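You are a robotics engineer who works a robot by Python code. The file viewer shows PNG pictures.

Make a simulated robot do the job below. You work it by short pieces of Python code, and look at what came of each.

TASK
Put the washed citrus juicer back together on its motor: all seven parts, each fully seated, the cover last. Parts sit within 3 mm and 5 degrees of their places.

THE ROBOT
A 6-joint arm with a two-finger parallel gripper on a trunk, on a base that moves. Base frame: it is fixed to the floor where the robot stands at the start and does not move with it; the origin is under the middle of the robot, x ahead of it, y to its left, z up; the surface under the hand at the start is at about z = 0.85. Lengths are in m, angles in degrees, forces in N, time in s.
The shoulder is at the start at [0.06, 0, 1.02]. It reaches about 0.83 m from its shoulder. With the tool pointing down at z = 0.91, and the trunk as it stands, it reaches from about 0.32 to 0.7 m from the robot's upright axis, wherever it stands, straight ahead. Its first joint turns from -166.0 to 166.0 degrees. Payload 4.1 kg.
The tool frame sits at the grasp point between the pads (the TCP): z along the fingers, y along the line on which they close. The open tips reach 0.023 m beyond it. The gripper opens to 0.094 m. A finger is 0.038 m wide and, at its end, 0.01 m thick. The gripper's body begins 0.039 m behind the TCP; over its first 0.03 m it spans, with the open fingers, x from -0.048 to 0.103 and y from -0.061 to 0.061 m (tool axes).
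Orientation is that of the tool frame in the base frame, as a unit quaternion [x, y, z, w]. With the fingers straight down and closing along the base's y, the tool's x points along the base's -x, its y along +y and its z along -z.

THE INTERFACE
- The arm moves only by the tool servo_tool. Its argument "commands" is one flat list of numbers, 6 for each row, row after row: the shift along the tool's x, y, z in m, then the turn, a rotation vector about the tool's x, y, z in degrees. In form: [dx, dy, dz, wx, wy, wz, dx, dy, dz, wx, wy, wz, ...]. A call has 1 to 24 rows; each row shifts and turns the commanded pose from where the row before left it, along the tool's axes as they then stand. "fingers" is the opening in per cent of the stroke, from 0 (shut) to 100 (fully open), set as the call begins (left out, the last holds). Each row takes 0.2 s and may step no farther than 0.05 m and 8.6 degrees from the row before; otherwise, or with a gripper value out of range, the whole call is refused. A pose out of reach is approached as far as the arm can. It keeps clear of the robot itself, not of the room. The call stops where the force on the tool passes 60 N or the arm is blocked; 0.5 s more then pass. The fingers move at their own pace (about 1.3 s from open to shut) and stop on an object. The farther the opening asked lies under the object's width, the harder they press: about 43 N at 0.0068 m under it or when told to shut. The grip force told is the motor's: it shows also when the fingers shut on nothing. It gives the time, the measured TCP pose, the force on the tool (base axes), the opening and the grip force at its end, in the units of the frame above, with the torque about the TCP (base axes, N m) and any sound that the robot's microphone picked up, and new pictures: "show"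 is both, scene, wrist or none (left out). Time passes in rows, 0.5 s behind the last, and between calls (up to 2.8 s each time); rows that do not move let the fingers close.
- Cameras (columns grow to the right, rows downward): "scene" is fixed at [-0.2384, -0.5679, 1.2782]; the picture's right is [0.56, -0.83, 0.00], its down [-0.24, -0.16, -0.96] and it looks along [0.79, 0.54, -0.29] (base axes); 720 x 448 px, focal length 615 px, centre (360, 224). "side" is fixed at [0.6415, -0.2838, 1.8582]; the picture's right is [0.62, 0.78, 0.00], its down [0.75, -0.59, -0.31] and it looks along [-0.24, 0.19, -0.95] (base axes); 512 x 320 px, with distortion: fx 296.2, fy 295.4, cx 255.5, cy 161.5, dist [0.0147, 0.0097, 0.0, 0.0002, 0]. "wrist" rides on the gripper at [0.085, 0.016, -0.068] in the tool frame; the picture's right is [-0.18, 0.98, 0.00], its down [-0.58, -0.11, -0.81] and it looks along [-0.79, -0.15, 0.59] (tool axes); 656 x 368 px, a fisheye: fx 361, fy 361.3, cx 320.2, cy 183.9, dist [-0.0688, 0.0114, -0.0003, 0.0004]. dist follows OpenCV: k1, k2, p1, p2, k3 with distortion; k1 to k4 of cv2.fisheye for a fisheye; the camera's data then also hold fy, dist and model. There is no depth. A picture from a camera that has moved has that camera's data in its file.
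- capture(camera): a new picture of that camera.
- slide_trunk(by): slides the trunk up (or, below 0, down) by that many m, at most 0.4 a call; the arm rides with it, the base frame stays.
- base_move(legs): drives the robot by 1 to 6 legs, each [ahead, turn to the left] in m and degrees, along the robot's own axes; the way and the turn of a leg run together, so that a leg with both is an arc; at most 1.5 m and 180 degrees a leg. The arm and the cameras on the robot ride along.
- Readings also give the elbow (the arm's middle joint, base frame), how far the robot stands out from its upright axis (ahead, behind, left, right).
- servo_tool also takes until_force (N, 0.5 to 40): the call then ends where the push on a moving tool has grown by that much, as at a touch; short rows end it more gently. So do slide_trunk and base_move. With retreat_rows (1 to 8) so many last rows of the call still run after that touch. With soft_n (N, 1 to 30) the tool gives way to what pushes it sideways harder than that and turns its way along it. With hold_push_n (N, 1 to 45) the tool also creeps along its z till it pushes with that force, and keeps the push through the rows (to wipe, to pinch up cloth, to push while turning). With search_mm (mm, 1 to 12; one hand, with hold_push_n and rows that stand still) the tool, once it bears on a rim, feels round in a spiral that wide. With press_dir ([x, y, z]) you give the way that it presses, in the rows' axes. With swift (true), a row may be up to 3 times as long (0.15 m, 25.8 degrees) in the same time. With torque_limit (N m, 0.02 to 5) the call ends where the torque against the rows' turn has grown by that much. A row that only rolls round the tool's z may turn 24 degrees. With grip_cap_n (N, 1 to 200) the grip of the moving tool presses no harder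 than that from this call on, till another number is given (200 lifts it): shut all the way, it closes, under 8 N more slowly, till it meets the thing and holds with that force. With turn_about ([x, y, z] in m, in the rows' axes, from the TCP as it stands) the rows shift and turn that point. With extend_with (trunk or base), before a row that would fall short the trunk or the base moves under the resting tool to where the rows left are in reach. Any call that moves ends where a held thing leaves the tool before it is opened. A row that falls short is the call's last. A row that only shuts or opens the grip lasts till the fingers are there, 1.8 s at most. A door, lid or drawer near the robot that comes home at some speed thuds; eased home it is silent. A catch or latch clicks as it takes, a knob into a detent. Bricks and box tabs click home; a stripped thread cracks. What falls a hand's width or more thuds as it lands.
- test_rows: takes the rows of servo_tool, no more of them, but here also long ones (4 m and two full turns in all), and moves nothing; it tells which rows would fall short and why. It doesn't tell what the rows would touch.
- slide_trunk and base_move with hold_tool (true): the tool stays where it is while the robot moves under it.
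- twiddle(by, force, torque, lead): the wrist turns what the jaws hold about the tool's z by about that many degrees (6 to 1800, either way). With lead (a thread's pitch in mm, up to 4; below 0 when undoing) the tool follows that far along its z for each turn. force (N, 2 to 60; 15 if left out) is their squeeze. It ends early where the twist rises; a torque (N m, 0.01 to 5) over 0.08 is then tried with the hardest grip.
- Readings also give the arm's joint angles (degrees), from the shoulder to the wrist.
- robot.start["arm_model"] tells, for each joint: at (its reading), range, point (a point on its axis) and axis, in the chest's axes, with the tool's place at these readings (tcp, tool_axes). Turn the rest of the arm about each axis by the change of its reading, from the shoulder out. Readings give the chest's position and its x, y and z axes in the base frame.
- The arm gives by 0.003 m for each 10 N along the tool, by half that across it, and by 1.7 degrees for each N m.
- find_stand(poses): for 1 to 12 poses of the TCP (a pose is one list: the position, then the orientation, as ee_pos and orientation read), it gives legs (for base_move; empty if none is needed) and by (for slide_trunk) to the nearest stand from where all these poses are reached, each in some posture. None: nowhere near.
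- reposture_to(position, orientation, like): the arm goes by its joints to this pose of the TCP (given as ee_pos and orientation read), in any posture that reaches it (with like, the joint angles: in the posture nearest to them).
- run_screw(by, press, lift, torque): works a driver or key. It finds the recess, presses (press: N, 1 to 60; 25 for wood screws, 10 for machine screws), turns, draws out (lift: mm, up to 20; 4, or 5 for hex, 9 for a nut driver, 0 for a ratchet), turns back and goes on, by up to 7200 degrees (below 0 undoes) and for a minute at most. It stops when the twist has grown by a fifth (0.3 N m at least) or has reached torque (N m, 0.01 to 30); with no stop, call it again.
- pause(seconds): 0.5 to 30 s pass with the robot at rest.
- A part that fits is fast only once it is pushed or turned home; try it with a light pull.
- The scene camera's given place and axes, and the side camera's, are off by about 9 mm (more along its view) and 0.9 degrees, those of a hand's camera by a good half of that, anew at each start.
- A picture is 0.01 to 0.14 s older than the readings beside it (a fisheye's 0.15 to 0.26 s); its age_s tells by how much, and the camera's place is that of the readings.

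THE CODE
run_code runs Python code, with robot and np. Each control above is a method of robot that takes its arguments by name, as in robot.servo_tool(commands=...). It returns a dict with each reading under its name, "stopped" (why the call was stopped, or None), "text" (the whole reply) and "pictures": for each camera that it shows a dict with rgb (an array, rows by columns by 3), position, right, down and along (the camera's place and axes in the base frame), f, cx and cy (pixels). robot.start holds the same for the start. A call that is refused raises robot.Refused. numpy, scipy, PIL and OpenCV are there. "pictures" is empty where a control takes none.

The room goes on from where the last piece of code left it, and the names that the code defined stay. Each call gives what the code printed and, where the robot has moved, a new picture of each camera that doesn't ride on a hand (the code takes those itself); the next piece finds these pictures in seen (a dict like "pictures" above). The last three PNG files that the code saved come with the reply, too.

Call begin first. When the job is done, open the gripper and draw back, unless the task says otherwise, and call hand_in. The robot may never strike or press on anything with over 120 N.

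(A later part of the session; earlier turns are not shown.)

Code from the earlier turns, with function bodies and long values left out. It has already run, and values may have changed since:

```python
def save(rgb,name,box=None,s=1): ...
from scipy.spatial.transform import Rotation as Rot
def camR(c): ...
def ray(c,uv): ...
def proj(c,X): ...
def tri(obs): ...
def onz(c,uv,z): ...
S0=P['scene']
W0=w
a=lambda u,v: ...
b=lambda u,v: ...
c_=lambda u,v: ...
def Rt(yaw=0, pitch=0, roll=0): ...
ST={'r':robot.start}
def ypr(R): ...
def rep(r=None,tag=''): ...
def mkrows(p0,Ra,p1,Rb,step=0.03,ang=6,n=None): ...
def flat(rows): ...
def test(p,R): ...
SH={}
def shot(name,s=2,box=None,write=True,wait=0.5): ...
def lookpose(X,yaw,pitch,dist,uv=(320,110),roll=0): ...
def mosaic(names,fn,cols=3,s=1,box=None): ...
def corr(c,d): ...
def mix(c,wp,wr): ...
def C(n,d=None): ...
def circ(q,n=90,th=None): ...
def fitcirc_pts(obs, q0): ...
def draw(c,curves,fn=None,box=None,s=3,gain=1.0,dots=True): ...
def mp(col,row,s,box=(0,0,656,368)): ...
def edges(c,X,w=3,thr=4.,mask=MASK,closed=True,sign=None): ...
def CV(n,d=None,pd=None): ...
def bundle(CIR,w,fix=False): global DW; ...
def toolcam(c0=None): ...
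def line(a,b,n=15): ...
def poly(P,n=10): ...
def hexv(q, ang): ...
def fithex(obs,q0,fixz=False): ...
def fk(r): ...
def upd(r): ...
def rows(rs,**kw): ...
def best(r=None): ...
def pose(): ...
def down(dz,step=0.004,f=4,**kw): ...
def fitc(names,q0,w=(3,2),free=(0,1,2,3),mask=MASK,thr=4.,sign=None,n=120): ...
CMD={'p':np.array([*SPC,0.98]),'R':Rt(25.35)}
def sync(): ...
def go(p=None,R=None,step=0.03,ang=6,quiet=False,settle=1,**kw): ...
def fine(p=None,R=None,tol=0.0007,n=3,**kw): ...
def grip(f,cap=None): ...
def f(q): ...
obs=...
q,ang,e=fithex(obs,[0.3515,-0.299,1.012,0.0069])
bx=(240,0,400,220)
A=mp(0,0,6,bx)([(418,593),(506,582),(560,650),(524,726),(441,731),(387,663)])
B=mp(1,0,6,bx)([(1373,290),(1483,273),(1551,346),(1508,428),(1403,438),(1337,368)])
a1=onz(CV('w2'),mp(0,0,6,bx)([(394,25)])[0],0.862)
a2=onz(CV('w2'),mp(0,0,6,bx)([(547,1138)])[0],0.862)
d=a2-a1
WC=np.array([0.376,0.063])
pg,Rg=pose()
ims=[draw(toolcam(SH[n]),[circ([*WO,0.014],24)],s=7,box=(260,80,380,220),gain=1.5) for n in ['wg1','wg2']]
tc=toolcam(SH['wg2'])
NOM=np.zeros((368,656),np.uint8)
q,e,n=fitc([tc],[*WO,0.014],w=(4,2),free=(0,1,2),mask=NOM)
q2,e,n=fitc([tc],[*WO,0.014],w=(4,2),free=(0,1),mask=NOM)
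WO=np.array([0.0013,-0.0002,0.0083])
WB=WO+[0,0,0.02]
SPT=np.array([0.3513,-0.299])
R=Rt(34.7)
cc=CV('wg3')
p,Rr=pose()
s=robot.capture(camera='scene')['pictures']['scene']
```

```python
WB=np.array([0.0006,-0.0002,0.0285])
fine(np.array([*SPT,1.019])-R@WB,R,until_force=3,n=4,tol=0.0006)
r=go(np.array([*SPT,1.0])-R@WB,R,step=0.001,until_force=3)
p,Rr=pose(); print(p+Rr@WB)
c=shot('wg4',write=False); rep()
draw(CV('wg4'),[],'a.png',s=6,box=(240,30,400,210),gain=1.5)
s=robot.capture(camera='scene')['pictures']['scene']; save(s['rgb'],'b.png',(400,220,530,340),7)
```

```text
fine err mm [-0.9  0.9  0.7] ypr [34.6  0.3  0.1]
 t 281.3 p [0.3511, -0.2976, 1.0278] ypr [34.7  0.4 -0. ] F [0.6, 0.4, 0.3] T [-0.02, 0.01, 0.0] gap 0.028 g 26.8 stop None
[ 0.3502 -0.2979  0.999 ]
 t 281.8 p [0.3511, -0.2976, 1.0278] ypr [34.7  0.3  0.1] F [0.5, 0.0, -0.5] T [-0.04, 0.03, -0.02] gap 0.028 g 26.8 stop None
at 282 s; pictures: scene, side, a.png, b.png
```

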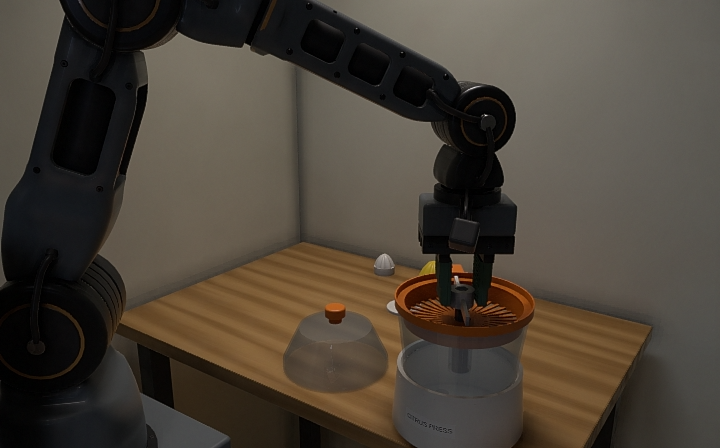

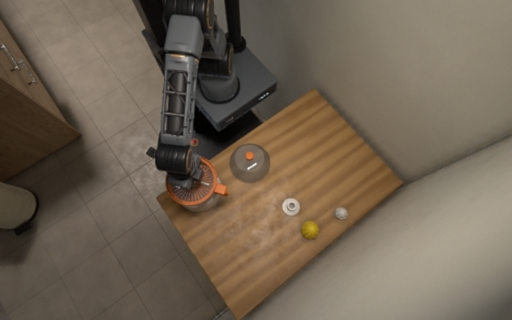

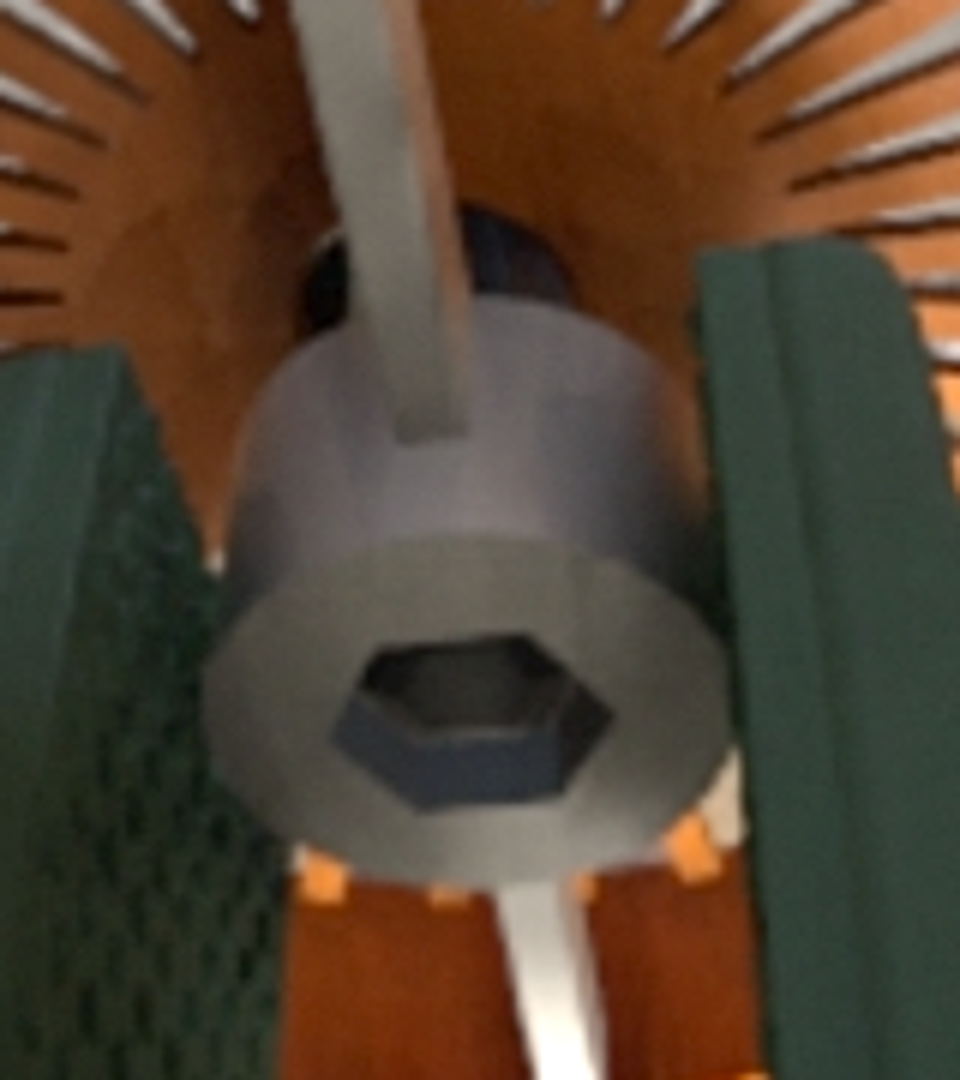

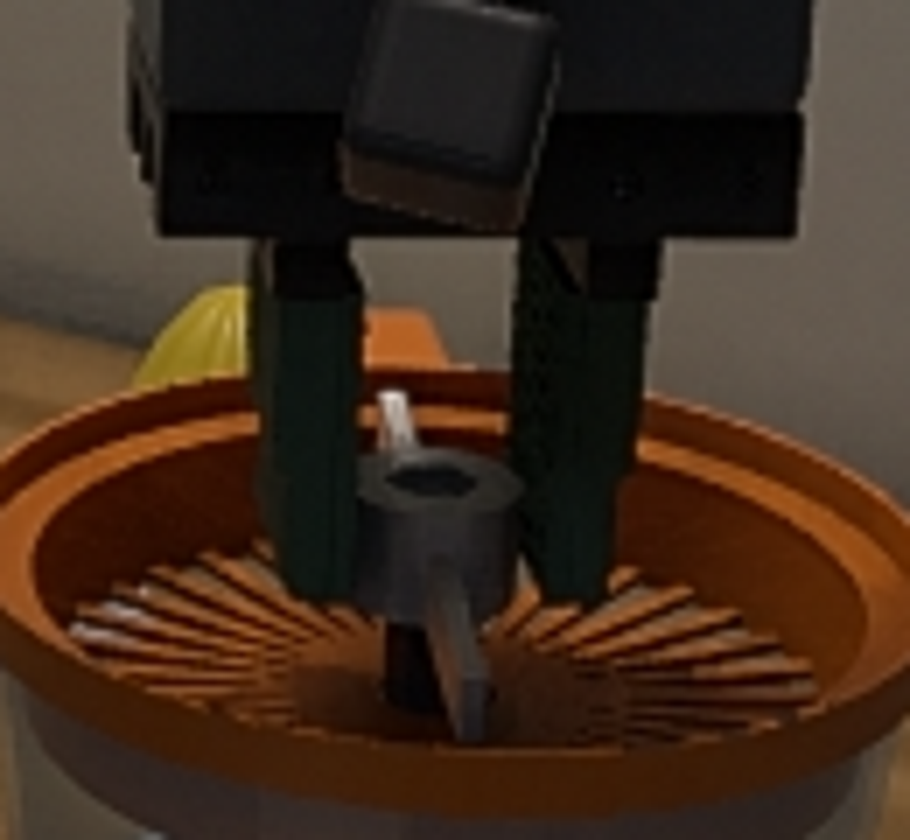

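```python
r=go(np.array([*(SPT+[0.0005,-0.0004]),0.978])-R@WB,R,step=0.001,until_force=4)
r=upd(robot.pause(seconds=0.5)); rep()
p,Rr=pose(); wb=p+Rr@WB; print(wb)
c=shot('wg5',write=False)
draw(CV('wg5'),[],'a.png',s=6,box=(240,30,400,210),gain=1.5)
if wb[2]<0.984:
    grip(48)
    r=go(CMD['p']+[0,0,0.055],step=0.008)
s=robot.capture(camera='scene')['pictures']['scene']; save(s['rgb'],'b.png',(400,220,530,340),7)
```

```text
t 286.6 p [0.3499, -0.2972, 1.0105] ypr [34.7  0.3  0.1] F [0.0, 0.2, 1.6] T [-0.01, 0.03, -0.03] gap 0.028 g 26.9 stop stopped in row 21: the force on the tool changed by as much as was asked; the commanded pose now lies on the row's line, as far along as the tool got
 t 287.1 p [0.3499, -0.2972, 1.0105] ypr [34.7  0.3  0.1] F [0.6, 0.3, 0.1] T [0.0, -0.03, -0.02] gap 0.028 g 27.0 stop None
[ 0.3496 -0.2977  0.9816]
grip t 288.8 p [0.3499, -0.2972, 1.0104] ypr [34.7  0.3  0.1] F [-0.2, 0.2, -0.3] T [-0.01, 0.03, 0.02] gap 0.0451 g 0.1 stop None
 t 290.5 p [0.3518, -0.2975, 1.0655] ypr [34.7  0.3  0.1] F [0.0, 0.1, 0.1] T [0.02, 0.01, 0.07] gap 0.0451 g 0.0 stop None
at 291 s; pictures: scene, side, a.png, b.png
```

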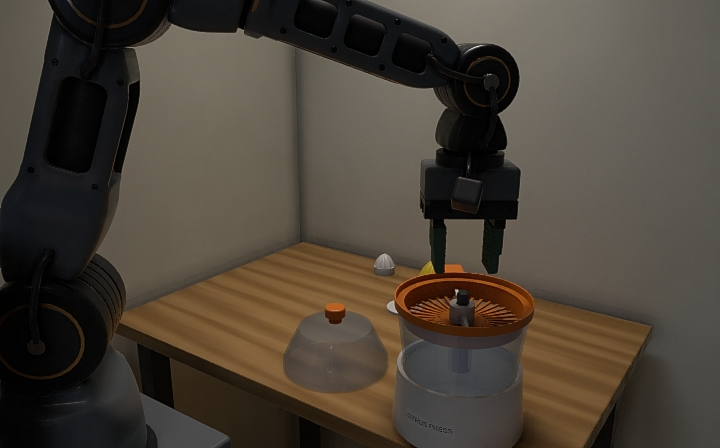

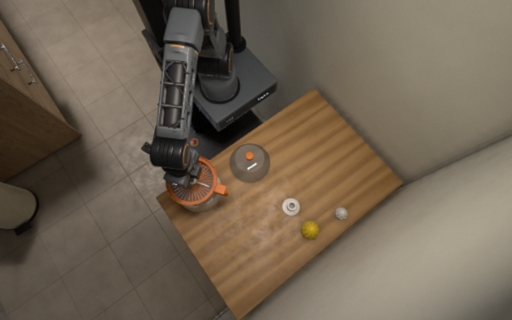

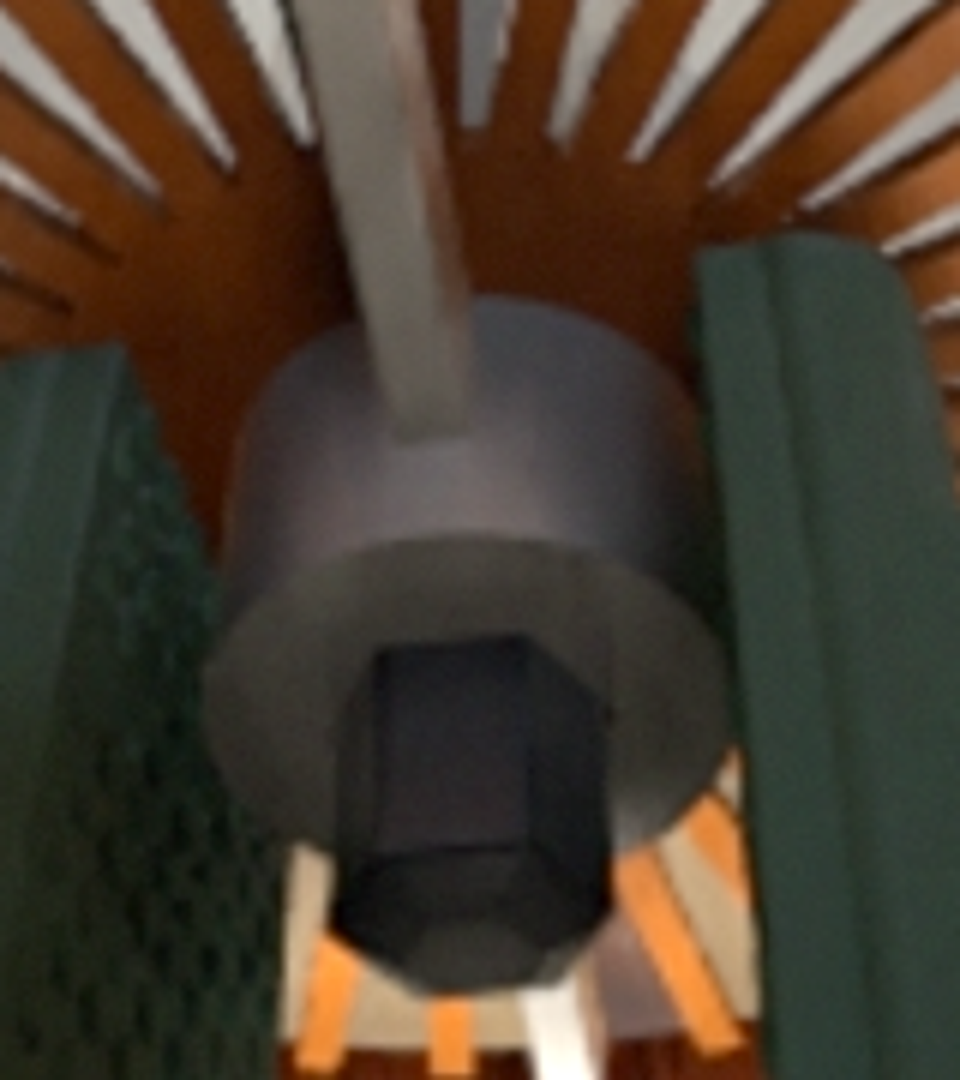

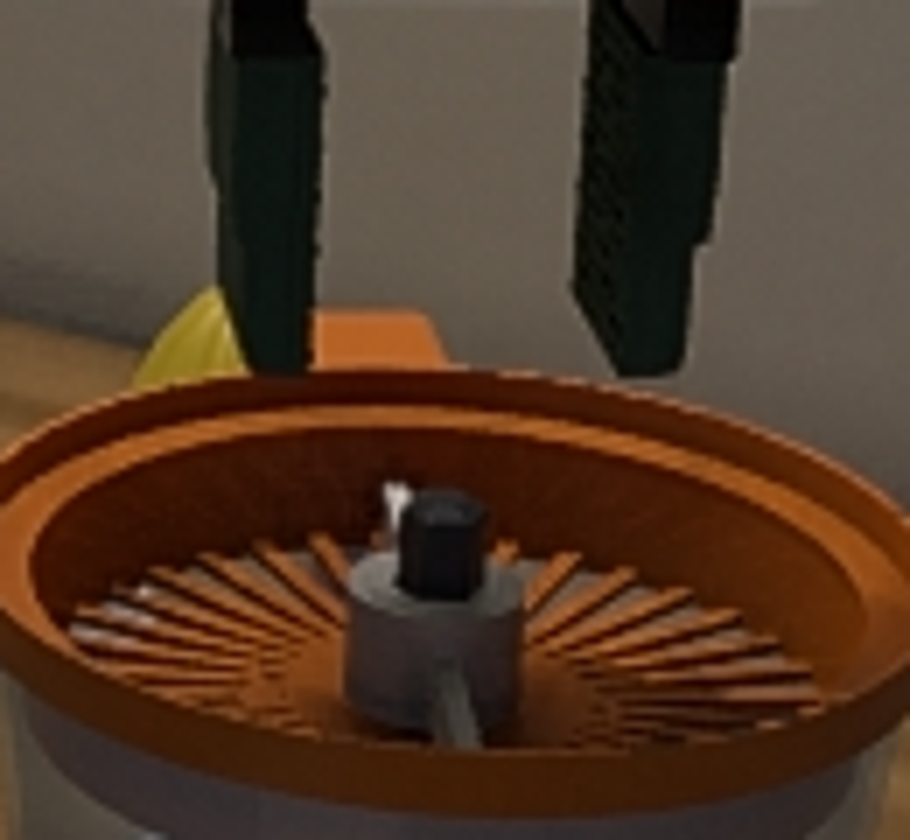

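```python
for n,uv in [('c0',mp(0,0,1.5)([(500,172),(300,200),(900,153)])),('c1',mp(1,0,1.5)([(1480,172),(1300,198)]))]:
    print([onz(CV(n),x,0.85) for x in uv])
ims=[]
SC=np.array([0.7105,0.0215]);BC=np.array([0.688,-0.0935])
def crop_at(n,X,half=45,s=7,curves=(),gain=1.3):
    c=CV(n) if isinstance(n,str) else n; u,v=proj(c,X)[0].round().astype(int)
    box=(u-half,v-half,u+half,v+half); return draw(c,curves,box=box,s=s,gain=gain),box
BX={}
for n in ['c0','c2','c1','s3','j0','sp1']:
    im,BX[n]=crop_at(n,[*SC,0.868],curves=[circ([*SC,0.862,0.02],24),circ([*SC,0.85,0.02],24),[[*SC,0.888]]]); ims.append(im)
mosaic(ims,'a.png',cols=3); print(BX)
ims=[];BX2={}
for n in ['c0','c1','c3','s1','s2','s3']:
    im,BX2[n]=crop_at(n,[*BC,0.876],half=63,s=5,curves=[circ([*BC,0.864,0.03],24),circ([*BC,0.85,0.03],24),[[*BC,0.904]]]); ims.append(im)
mosaic(ims,'b.png',cols=3); print(BX2)
test([*SC,0.876],Rt(0)); test([*SC,0.95],Rt(0)); test([*BC,0.876],Rt(0))
```

```text
[array([0.759 , 0.0182, 0.85  ]), array([ 0.7562, -0.0865,  0.85  ]), array([0.7663, 0.2538, 0.85  ])]
[array([ 0.757 , -0.1024,  0.85  ]), array([ 0.756 , -0.2038,  0.85  ])]
{'c0': (np.int64(281), np.int64(30), np.int64(371), np.int64(120)), 'c2': (np.int64(292), np.int64(56), np.int64(382), np.int64(146)), 'c1': (np.int64(455), np.int64(22), np.int64(545), np.int64(112)), 's3': (np.int64(224), np.int64(175), np.int64(314), np.int64(265)), 'j0': (np.int64(247), np.int64(171), np.int64(337), np.int64(261)), 'sp1': (np.int64(365), np.int64(123), np.int64(455), np.int64(213))}
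{'c0': (np.int64(77), np.int64(29), np.int64(203), np.int64(155)), 'c1': (np.int64(263), np.int64(-4), np.int64(389), np.int64(122)), 'c3': (np.int64(252), np.int64(22), np.int64(378), np.int64(148)), 's1': (np.int64(280), np.int64(89), np.int64(406), np.int64(215)), 's2': (np.int64(285), np.int64(153), np.int64(411), np.int64(279)), 's3': (np.int64(133), np.int64(56), np.int64(259), np.int64(182))}
every row is in reach
would fall short: row 12 (row 12: the arm is stretched; short by 0.011 m and 1.0 degrees; the last pose is in reach with the trunk moved by 0.05 m; with extend_with the robot looks for a place from which the rows are in reach)
every row is in reach
at 291 s; pictures: scene, side, a.png, b.png
```

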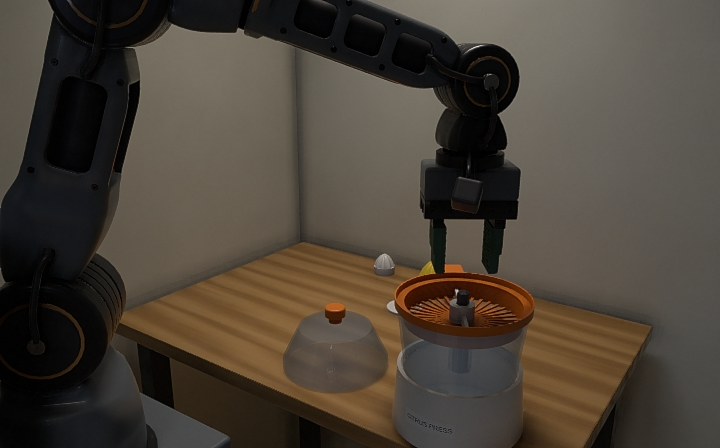

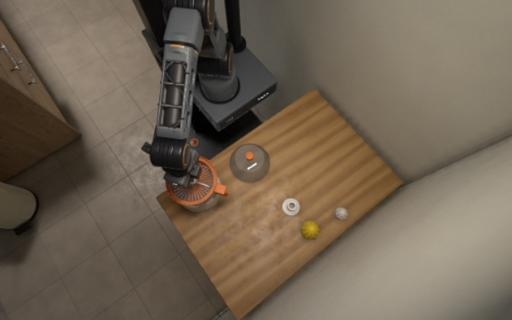

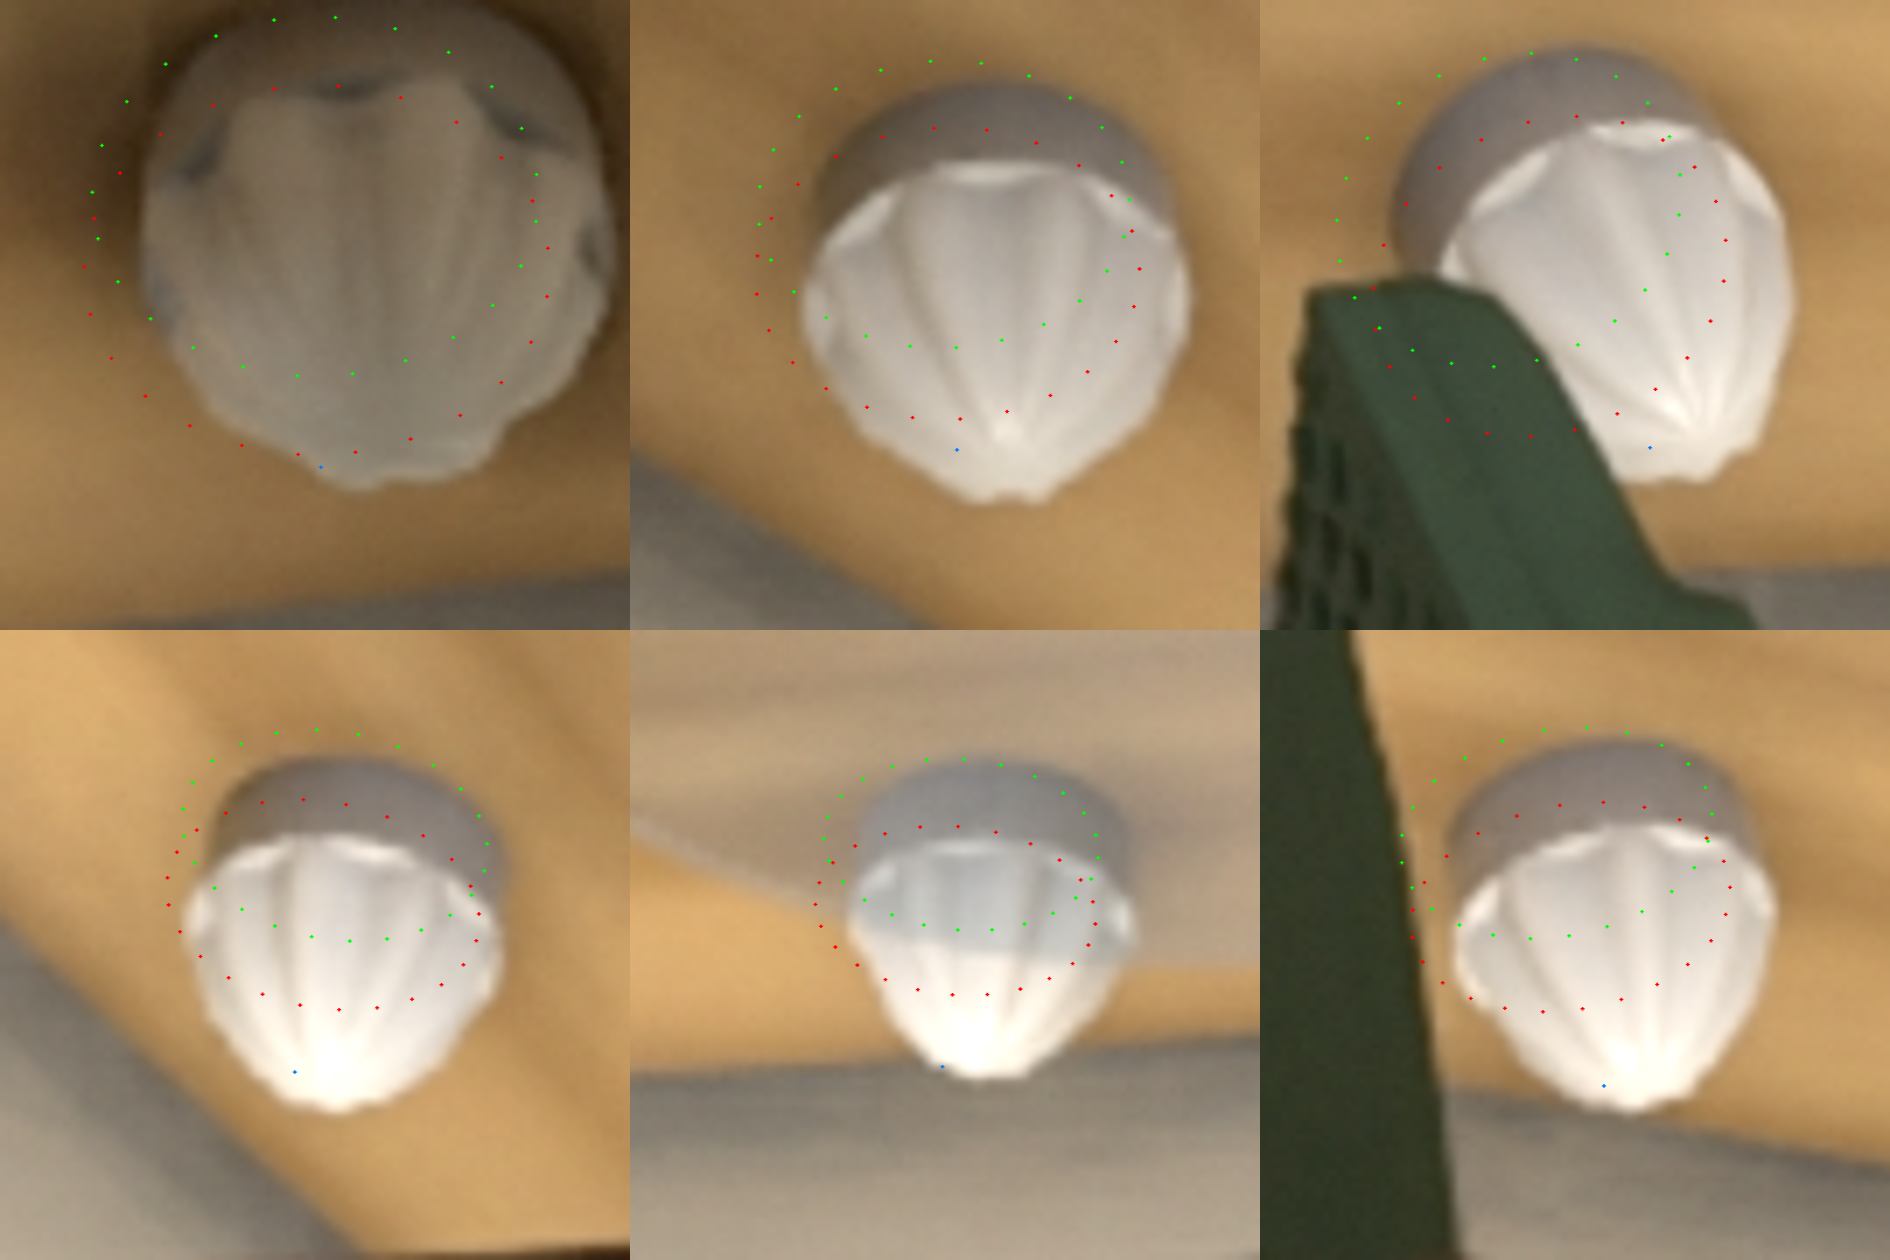

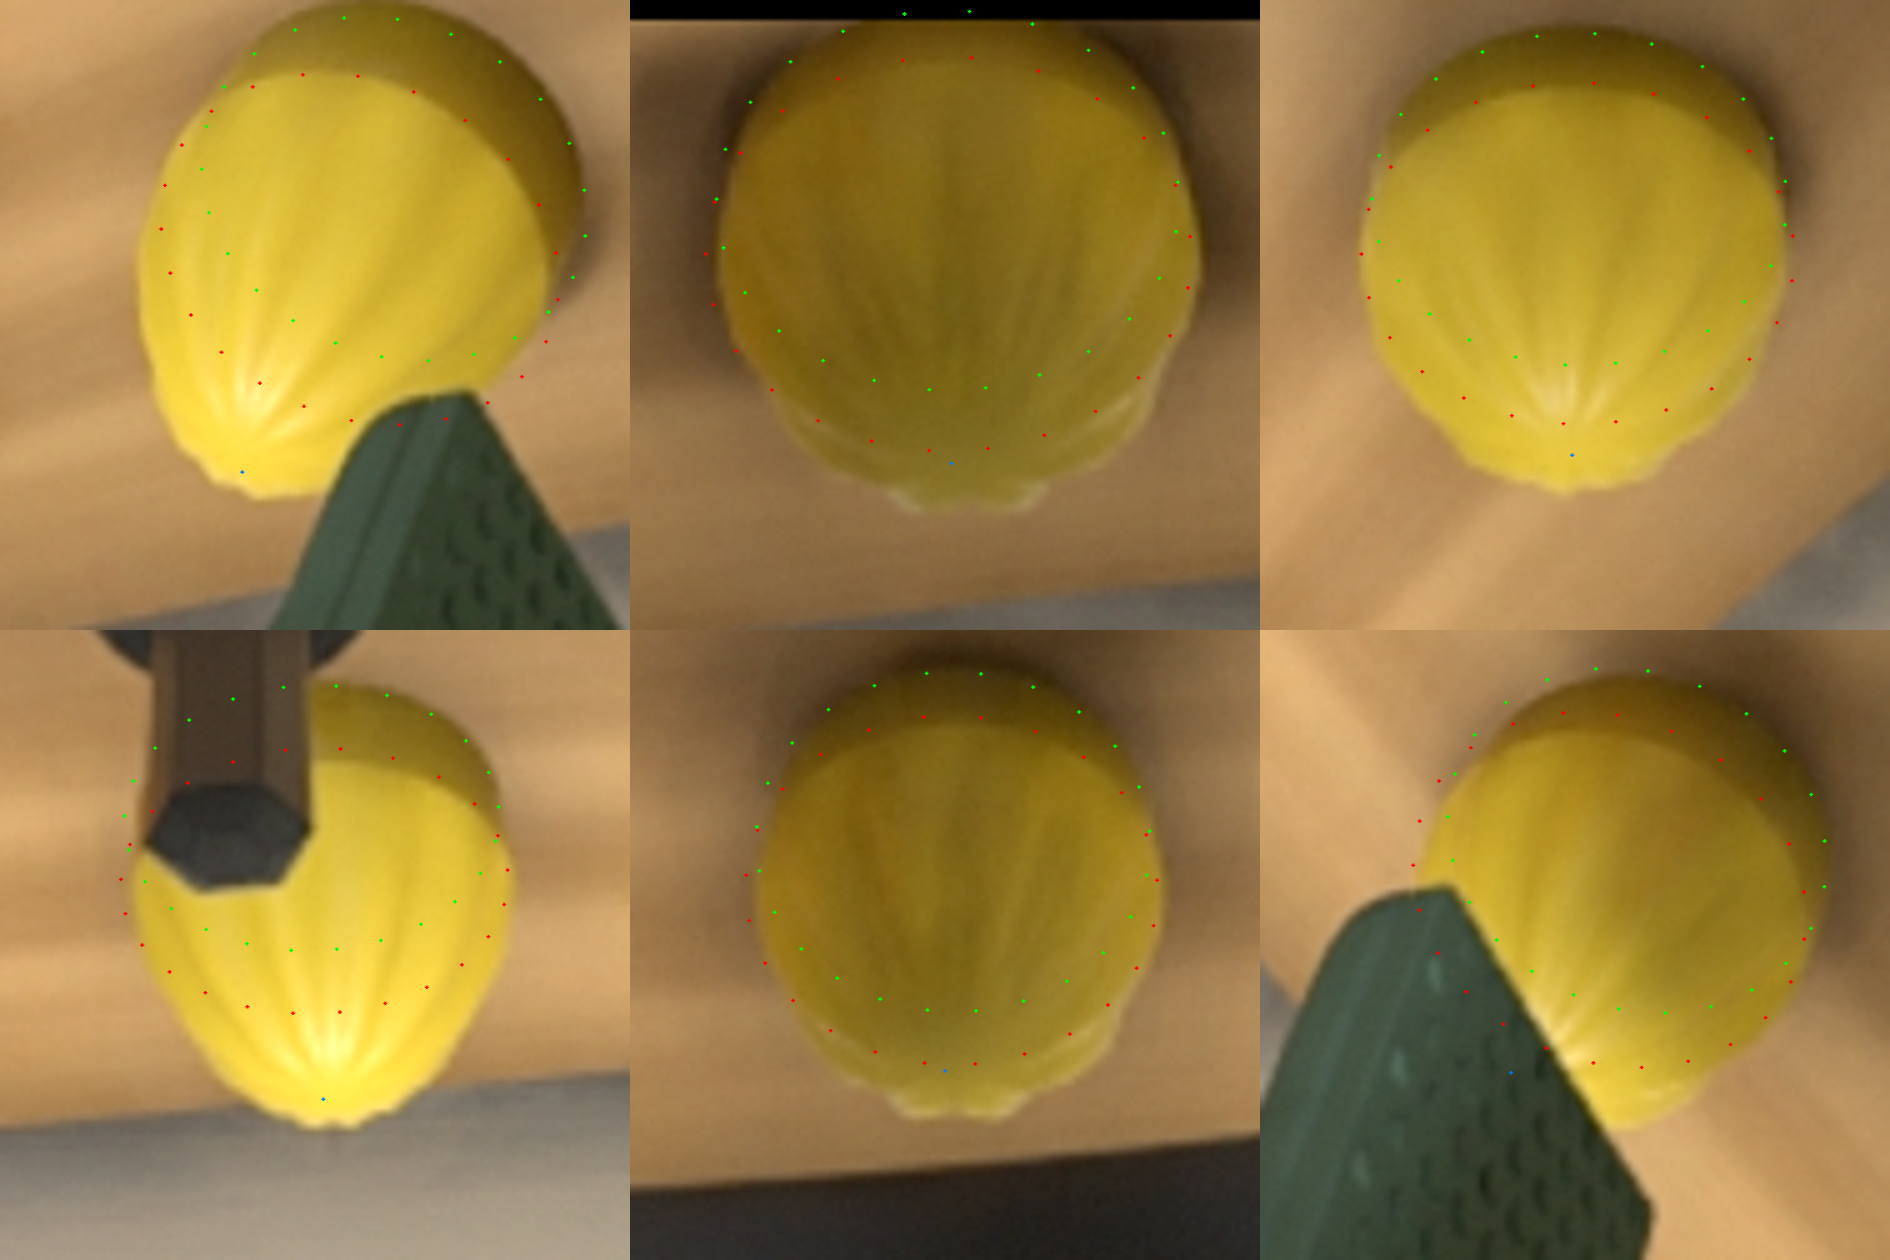

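```python
bx=lambda B:(B[0],B[1],B[2],B[3])
obs=[(CV('c0'),mp(0,0,7,BX['c0'])([(140,245),(180,170),(350,75),(520,110),(612,235)])),
(CV('c2'),mp(1,0,7,BX['c2'])([(802,295),(825,240),(900,177),(990,160),(1080,172),(1170,232),(1191,290)])),
(CV('c1'),mp(2,0,7,BX['c1'])([(1440,268),(1470,205),(1545,148),(1640,120),(1720,137),(1783,215)])),
(CV('s3'),mp(0,1,7,BX['s3'])([(184,920),(215,868),(290,836),(370,838),(460,875)])),
(CV('j0'),mp(1,1,7,BX['j0'])([(848,920),(870,875),(980,838),(1090,865),(1138,925)])),
(CV('sp1'),mp(2,1,7,BX['sp1'])([(1455,950),(1495,880),(1590,830),(1700,828),(1765,870)]))]
qs,e=fitcirc_pts(obs,[*SC,0.864,0.02]); print(qs,e)
obs=[(CV('c0'),mp(0,0,5,BX2['c0'])([(230,90),(330,70),(440,105),(530,205)])),
(CV('c1'),mp(1,0,5,BX2['c1'])([(718,255),(780,120),(960,58),(1130,115),(1202,255)])),
(CV('c3'),mp(2,0,5,BX2['c3'])([(1361,250),(1420,140),(1580,85),(1720,130),(1787,235)])),
(CV('s1'),mp(0,1,5,BX2['s1'])([(134,880),(350,760),(470,810),(515,880)])),
(CV('s2'),mp(1,1,5,BX2['s2'])([(758,890),(820,765),(960,722),(1100,765),(1165,890)])),
(CV('s3'),mp(2,1,5,BX2['s3'])([(1500,750),(1620,730),(1750,790),(1815,900)]))]
qb,e=fitcirc_pts(obs,[*BC,0.864,0.03]); print(qb,e)
for n,uvs in [('m1',[(0,205),(130,135),(255,82)]),('m4',[(10,318),(200,255),(395,208)]),('m2',[(0,300),(270,205)])]:
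    print(n,[onz(CV(n),c_(*x),0.0) for x in uvs])
# wall corner, as bearing lines
def bearing(c,uv):
    o,d=ray(c,uv); return o[:2],d[:2]/np.linalg.norm(d[:2])
L=[bearing(S0,(297,150)),bearing(CV('c2'),mp(0,1,1.5)([(688,905)])[0]),bearing(CV('c0'),mp(0,0,1.5)([(965,225)])[0]),bearing(W0,c_(1250,500)),bearing(CV('j1'),mp(1,0,1.5)([(1860,520)])[0])]
A=sum(np.eye(2)-np.outer(d,d) for o,d in L); b_=sum((np.eye(2)-np.outer(d,d))@o for o,d in L); X=np.linalg.solve(A,b_); print('corner',X,[float(np.cross(np.r_[d,0],np.r_[X-o,0])[2].round(4)) for o,d in L])
```

```text
[0.7096 0.027  0.865  0.0206] 0.586232525321646
[ 0.6862 -0.0919  0.8672  0.0293] 0.518859372530814
m1 [array([ 0.7313, -2.1195,  0.    ]), array([ 0.7488, -1.4659,  0.    ]), array([ 0.7592, -1.0809,  0.    ])]
m4 [array([ 0.7343, -2.3994,  0.    ]), array([ 0.7422, -1.4175,  0.    ]), array([ 0.7499, -0.8944,  0.    ])]
m2 [array([ 0.7263, -2.2561,  0.    ]), array([ 0.7497, -1.0932,  0.    ])]
corner [0.7781 0.2928] [0.008, -0.0006, 0.0028, -0.0102, 0.0001]
at 291 s; pictures: none, as the robot has not moved
```

```python
SC=qs[:2].copy(); BC=qb[:2].copy()
r=go([0.42,-0.22,1.08],Rt(15,0),fingers=70)
R=Rt(0,-6)
r=go([0.66,0.027,1.0],R)
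r=go([0.69,0.027,0.94],R,step=0.012)
c=shot('sc0',write=False)
r=go([0.704,0.027,0.915],R,step=0.005,until_force=4); fine(until_force=4)
print(ST['r']['joint angles'],ST['r']['stands out'])
c=shot('sc1',write=False)
ims=[draw(CV(n),[circ([*SC,0.865,0.0206],30),circ([*SC,0.85,0.0206],30)],s=5,box=(230,10,420,220),gain=1.6) for n in ['sc0','sc1']]
mosaic(ims,'a.png',cols=2)
```

```text
 t 292.0 p [0.4222, -0.2196, 1.081] ypr [15.2  0.   0. ] F [-0.4, 0.6, -0.7] T [0.0, -0.02, 0.01] gap 0.0661 g 0.0 stop None
 t 295.0 p [0.6627, 0.0239, 1.0011] ypr [-0.2 -6.2  0. ] F [-0.3, -0.9, -0.1] T [0.0, 0.02, -0.03] gap 0.0661 g 0.0 stop None
 t 296.8 p [0.6922, 0.0256, 0.9406] ypr [-0.2 -6.2  0. ] F [-0.1, -0.1, 0.1] T [0.02, -0.02, 0.0] gap 0.0661 g 0.1 stop None
 t 299.0 p [0.7062, 0.0256, 0.9153] ypr [-0.2 -6.2  0. ] F [-0.3, 0.0, 0.3] T [-0.01, -0.02, -0.02] gap 0.0661 g 0.0 stop None
  fine err mm [ 0.1 -0.6 -0.2] ypr [-0.2 -6.1 -0. ]
[-2.4, 61.2, 0.0, 42.9, -0.3, 69.8, 2.6] [0.748, 0.255, 0.269, 0.268]
at 301 s; pictures: scene, side, a.png
```

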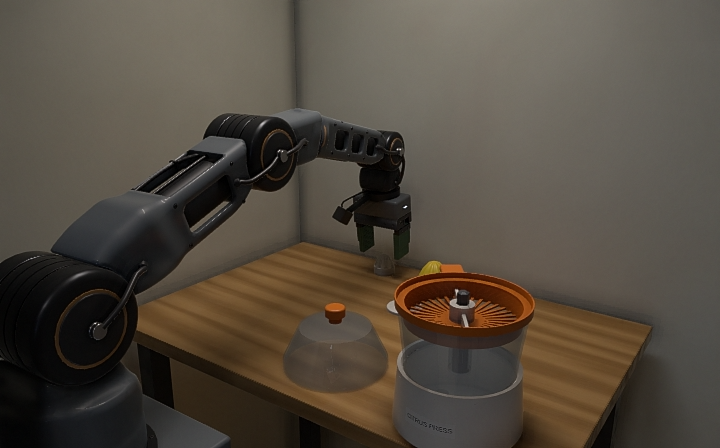

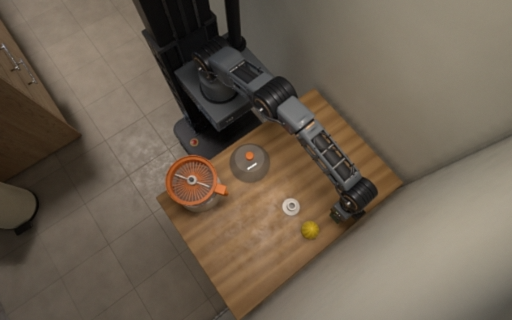

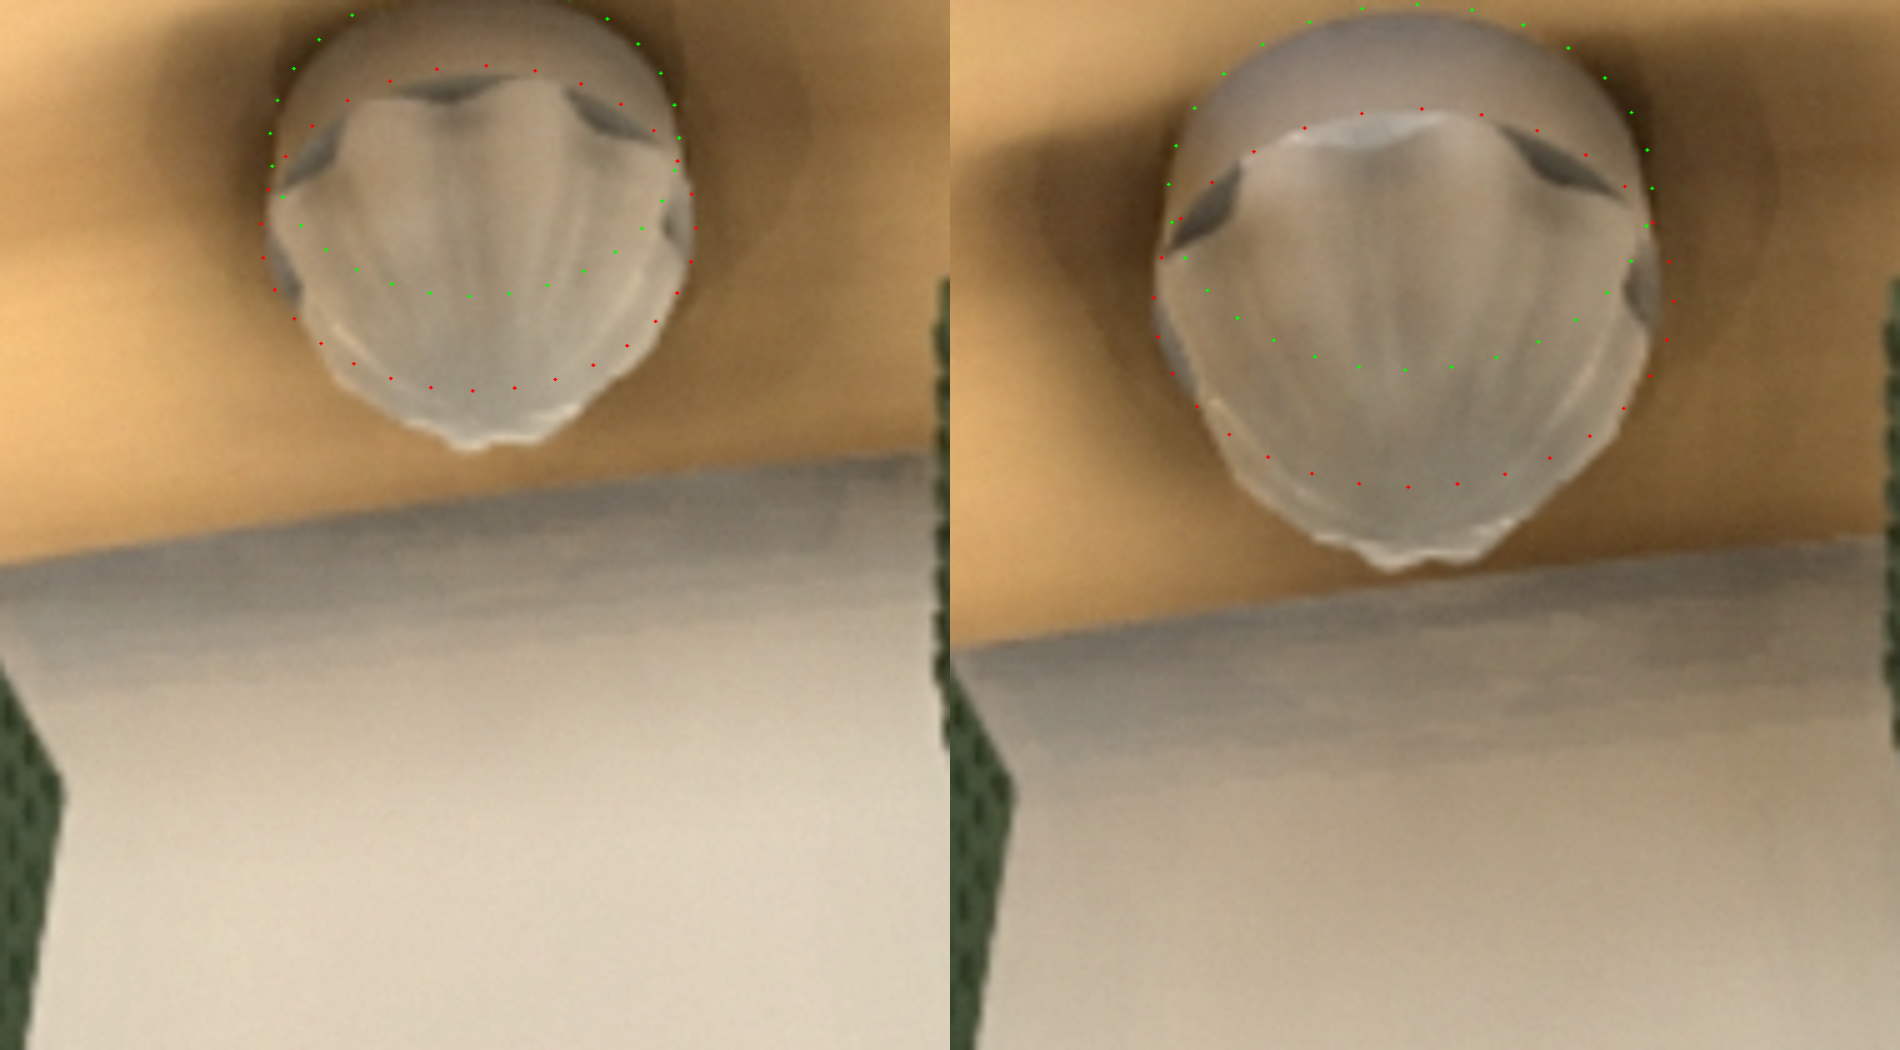

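```python
SC=np.array([0.7097,0.0268])
r=go([SC[0]-0.002,SC[1],0.8785],R,step=0.003,until_force=4); fine(until_force=4)
grip(0,30)
c=shot('sg1',write=False); pg,Rg=pose(); RSC=Rg.copy(); SCB=Rg.T@(np.array([*SC,0.85])-pg); print(SCB, ST['r']['stands out'])
r=go([0.70,0.027,0.91],R,step=0.005)
r=go([0.66,0.027,0.98],R,step=0.015)
c=shot('sg2',write=False)
def inhand(q,Rg,pg,n=30): return (circ(q,n)-pg)@Rg
ims=[draw(toolcam(SH[n]),[inhand([*SC,0.865,0.02],Rg,pg),inhand([*SC,0.85,0.02],Rg,pg)],s=5,box=(230,40,420,250),gain=1.6) for n in ['sg1','sg2']]
mosaic(ims,'a.png',cols=2)
# a pose that shows the underside to the scene camera
def Raim(zdir,xhint):
    z=np.array(zdir,float); z/=np.linalg.norm(z); x=np.array(xhint,float); x-=z*(x@z); x/=np.linalg.norm(x)
    return np.c_[x,np.cross(z,x),z]
print(ST['r']['joint angles'])
```

```text
t 303.8 p [0.7091, 0.0257, 0.8805] ypr [-0.2 -6.2  0. ] F [0.2, 0.6, -0.2] T [0.0, 0.0, 0.02] gap 0.0661 g 0.1 stop None
  fine err mm [-0.4 -0.   0.2] ypr [ 0.2 -5.7  0.1]
grip t 308.8 p [0.7076, 0.027, 0.8781] ypr [ 0.2 -5.8  0.1] F [0.5, -0.5, -0.4] T [0.03, -0.01, 0.02] gap 0.0393 g 27.3 stop None
[ 0.0005 -0.0003  0.0283] [0.751, 0.255, 0.269, 0.268]
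 t 311.1 p [0.7002, 0.0274, 0.9095] ypr [ 0.2 -5.8  0.2] F [-0.3, 0.3, -0.2] T [0.03, -0.03, -0.02] gap 0.0393 g 27.5 stop None
 t 312.8 p [0.6599, 0.026, 0.9793] ypr [ 0.2 -5.7  0.1] F [-0.2, 0.1, 0.3] T [0.01, 0.0, -0.02] gap 0.0393 g 27.1 stop None
[-2.5, 45.7, 0.0, 60.0, -0.1, 68.6, 2.4]
at 313 s; pictures: scene, side, a.png
```

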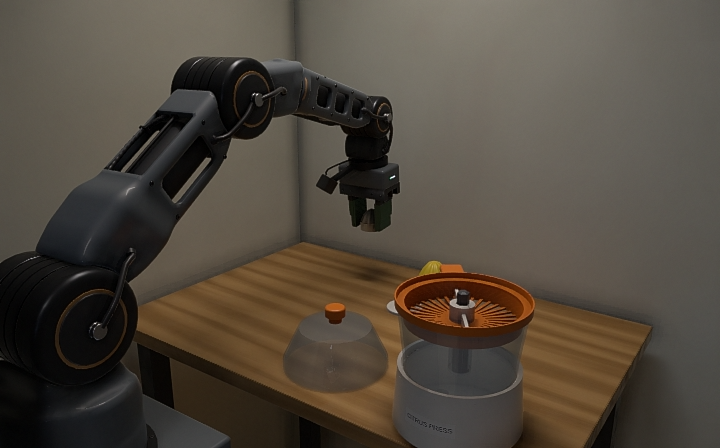

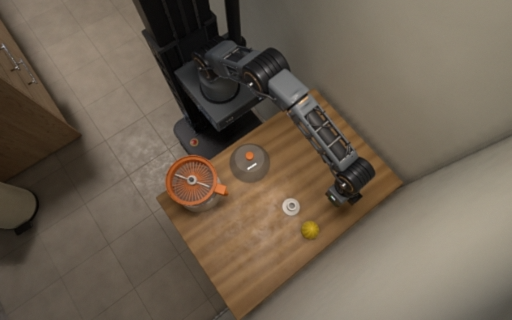

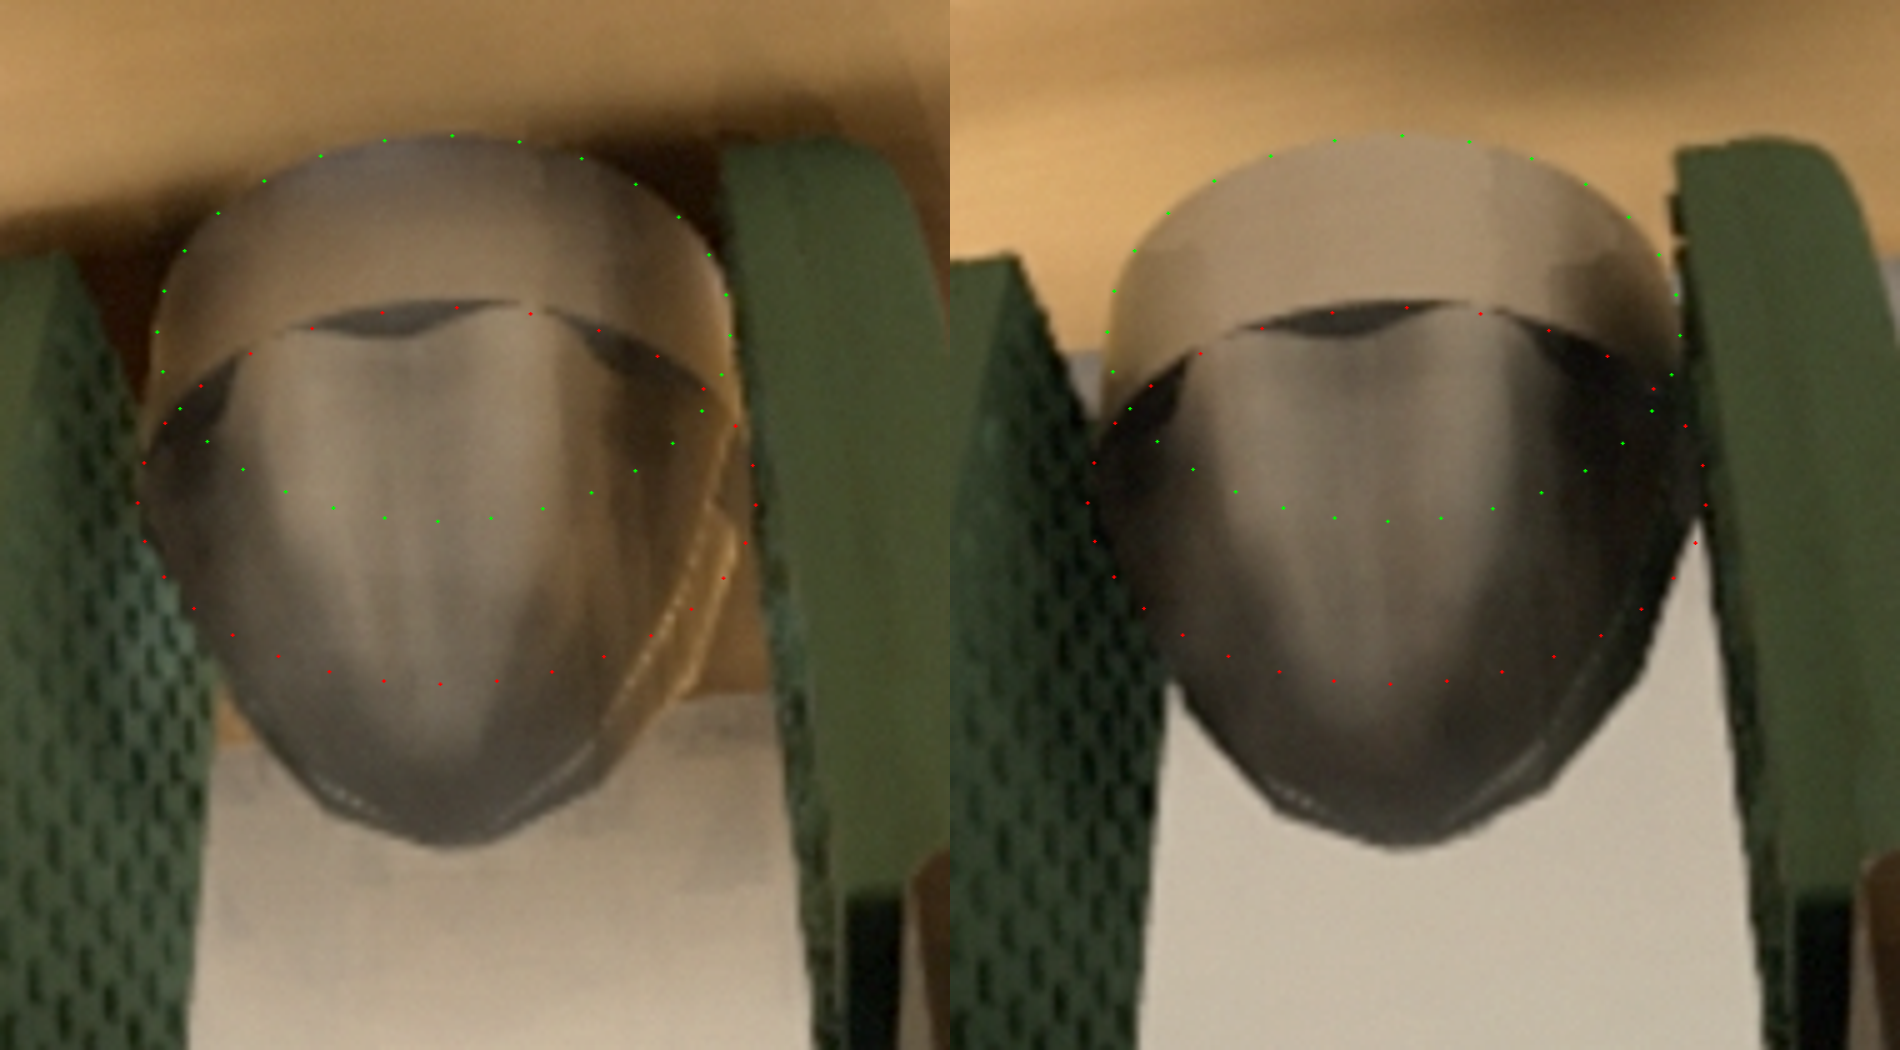

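```python
r=go([0.55,-0.1,1.15],Rt(-15,0))
r=go([0.33,-0.38,1.18],Rt(-50,0)); print(r['joint angles'])
def rot_to(R,zdir):
    z=R[:,2]; zd=np.array(zdir,float); zd/=np.linalg.norm(zd); ax=np.cross(z,zd)
    return Rot.from_rotvec(ax/np.linalg.norm(ax)*np.arccos(z@zd)).as_matrix()@R
for pv,az in [([0.12,-0.48,1.22],215),([0.08,-0.48,1.22],215),([0.1,-0.47,1.22],205)]:
    Rv=rot_to(Rt(-50),[np.cos(np.radians(az)),np.sin(np.radians(az)),0.05])
    print(pv,az,proj(S0,np.array(pv)+Rv@SCB)); test(pv,Rv)
```

```text
t 315.6 p [0.5493, -0.1031, 1.1498] ypr [-14.8   0.2   0.3] F [-0.7, -0.3, -0.2] T [0.0, 0.02, 0.0] gap 0.0393 g 27.1 stop None
 t 318.4 p [0.3306, -0.38, 1.1794] ypr [-50.1   0.2  -0.2] F [-0.1, 0.2, 0.3] T [-0.02, 0.01, -0.02] gap 0.0393 g 27.2 stop None
[54.5, 18.0, 0.0, 69.5, -0.2, 92.7, -4.5]
[0.12, -0.48, 1.22] 215 [[605.0086 151.8779]]
every row is in reach
[0.08, -0.48, 1.22] 215 [[584.267  164.3004]]
every row is in reach
[0.1, -0.47, 1.22] 205 [[564.8315 155.4184]]
every row is in reach
at 318 s; pictures: scene, side
```

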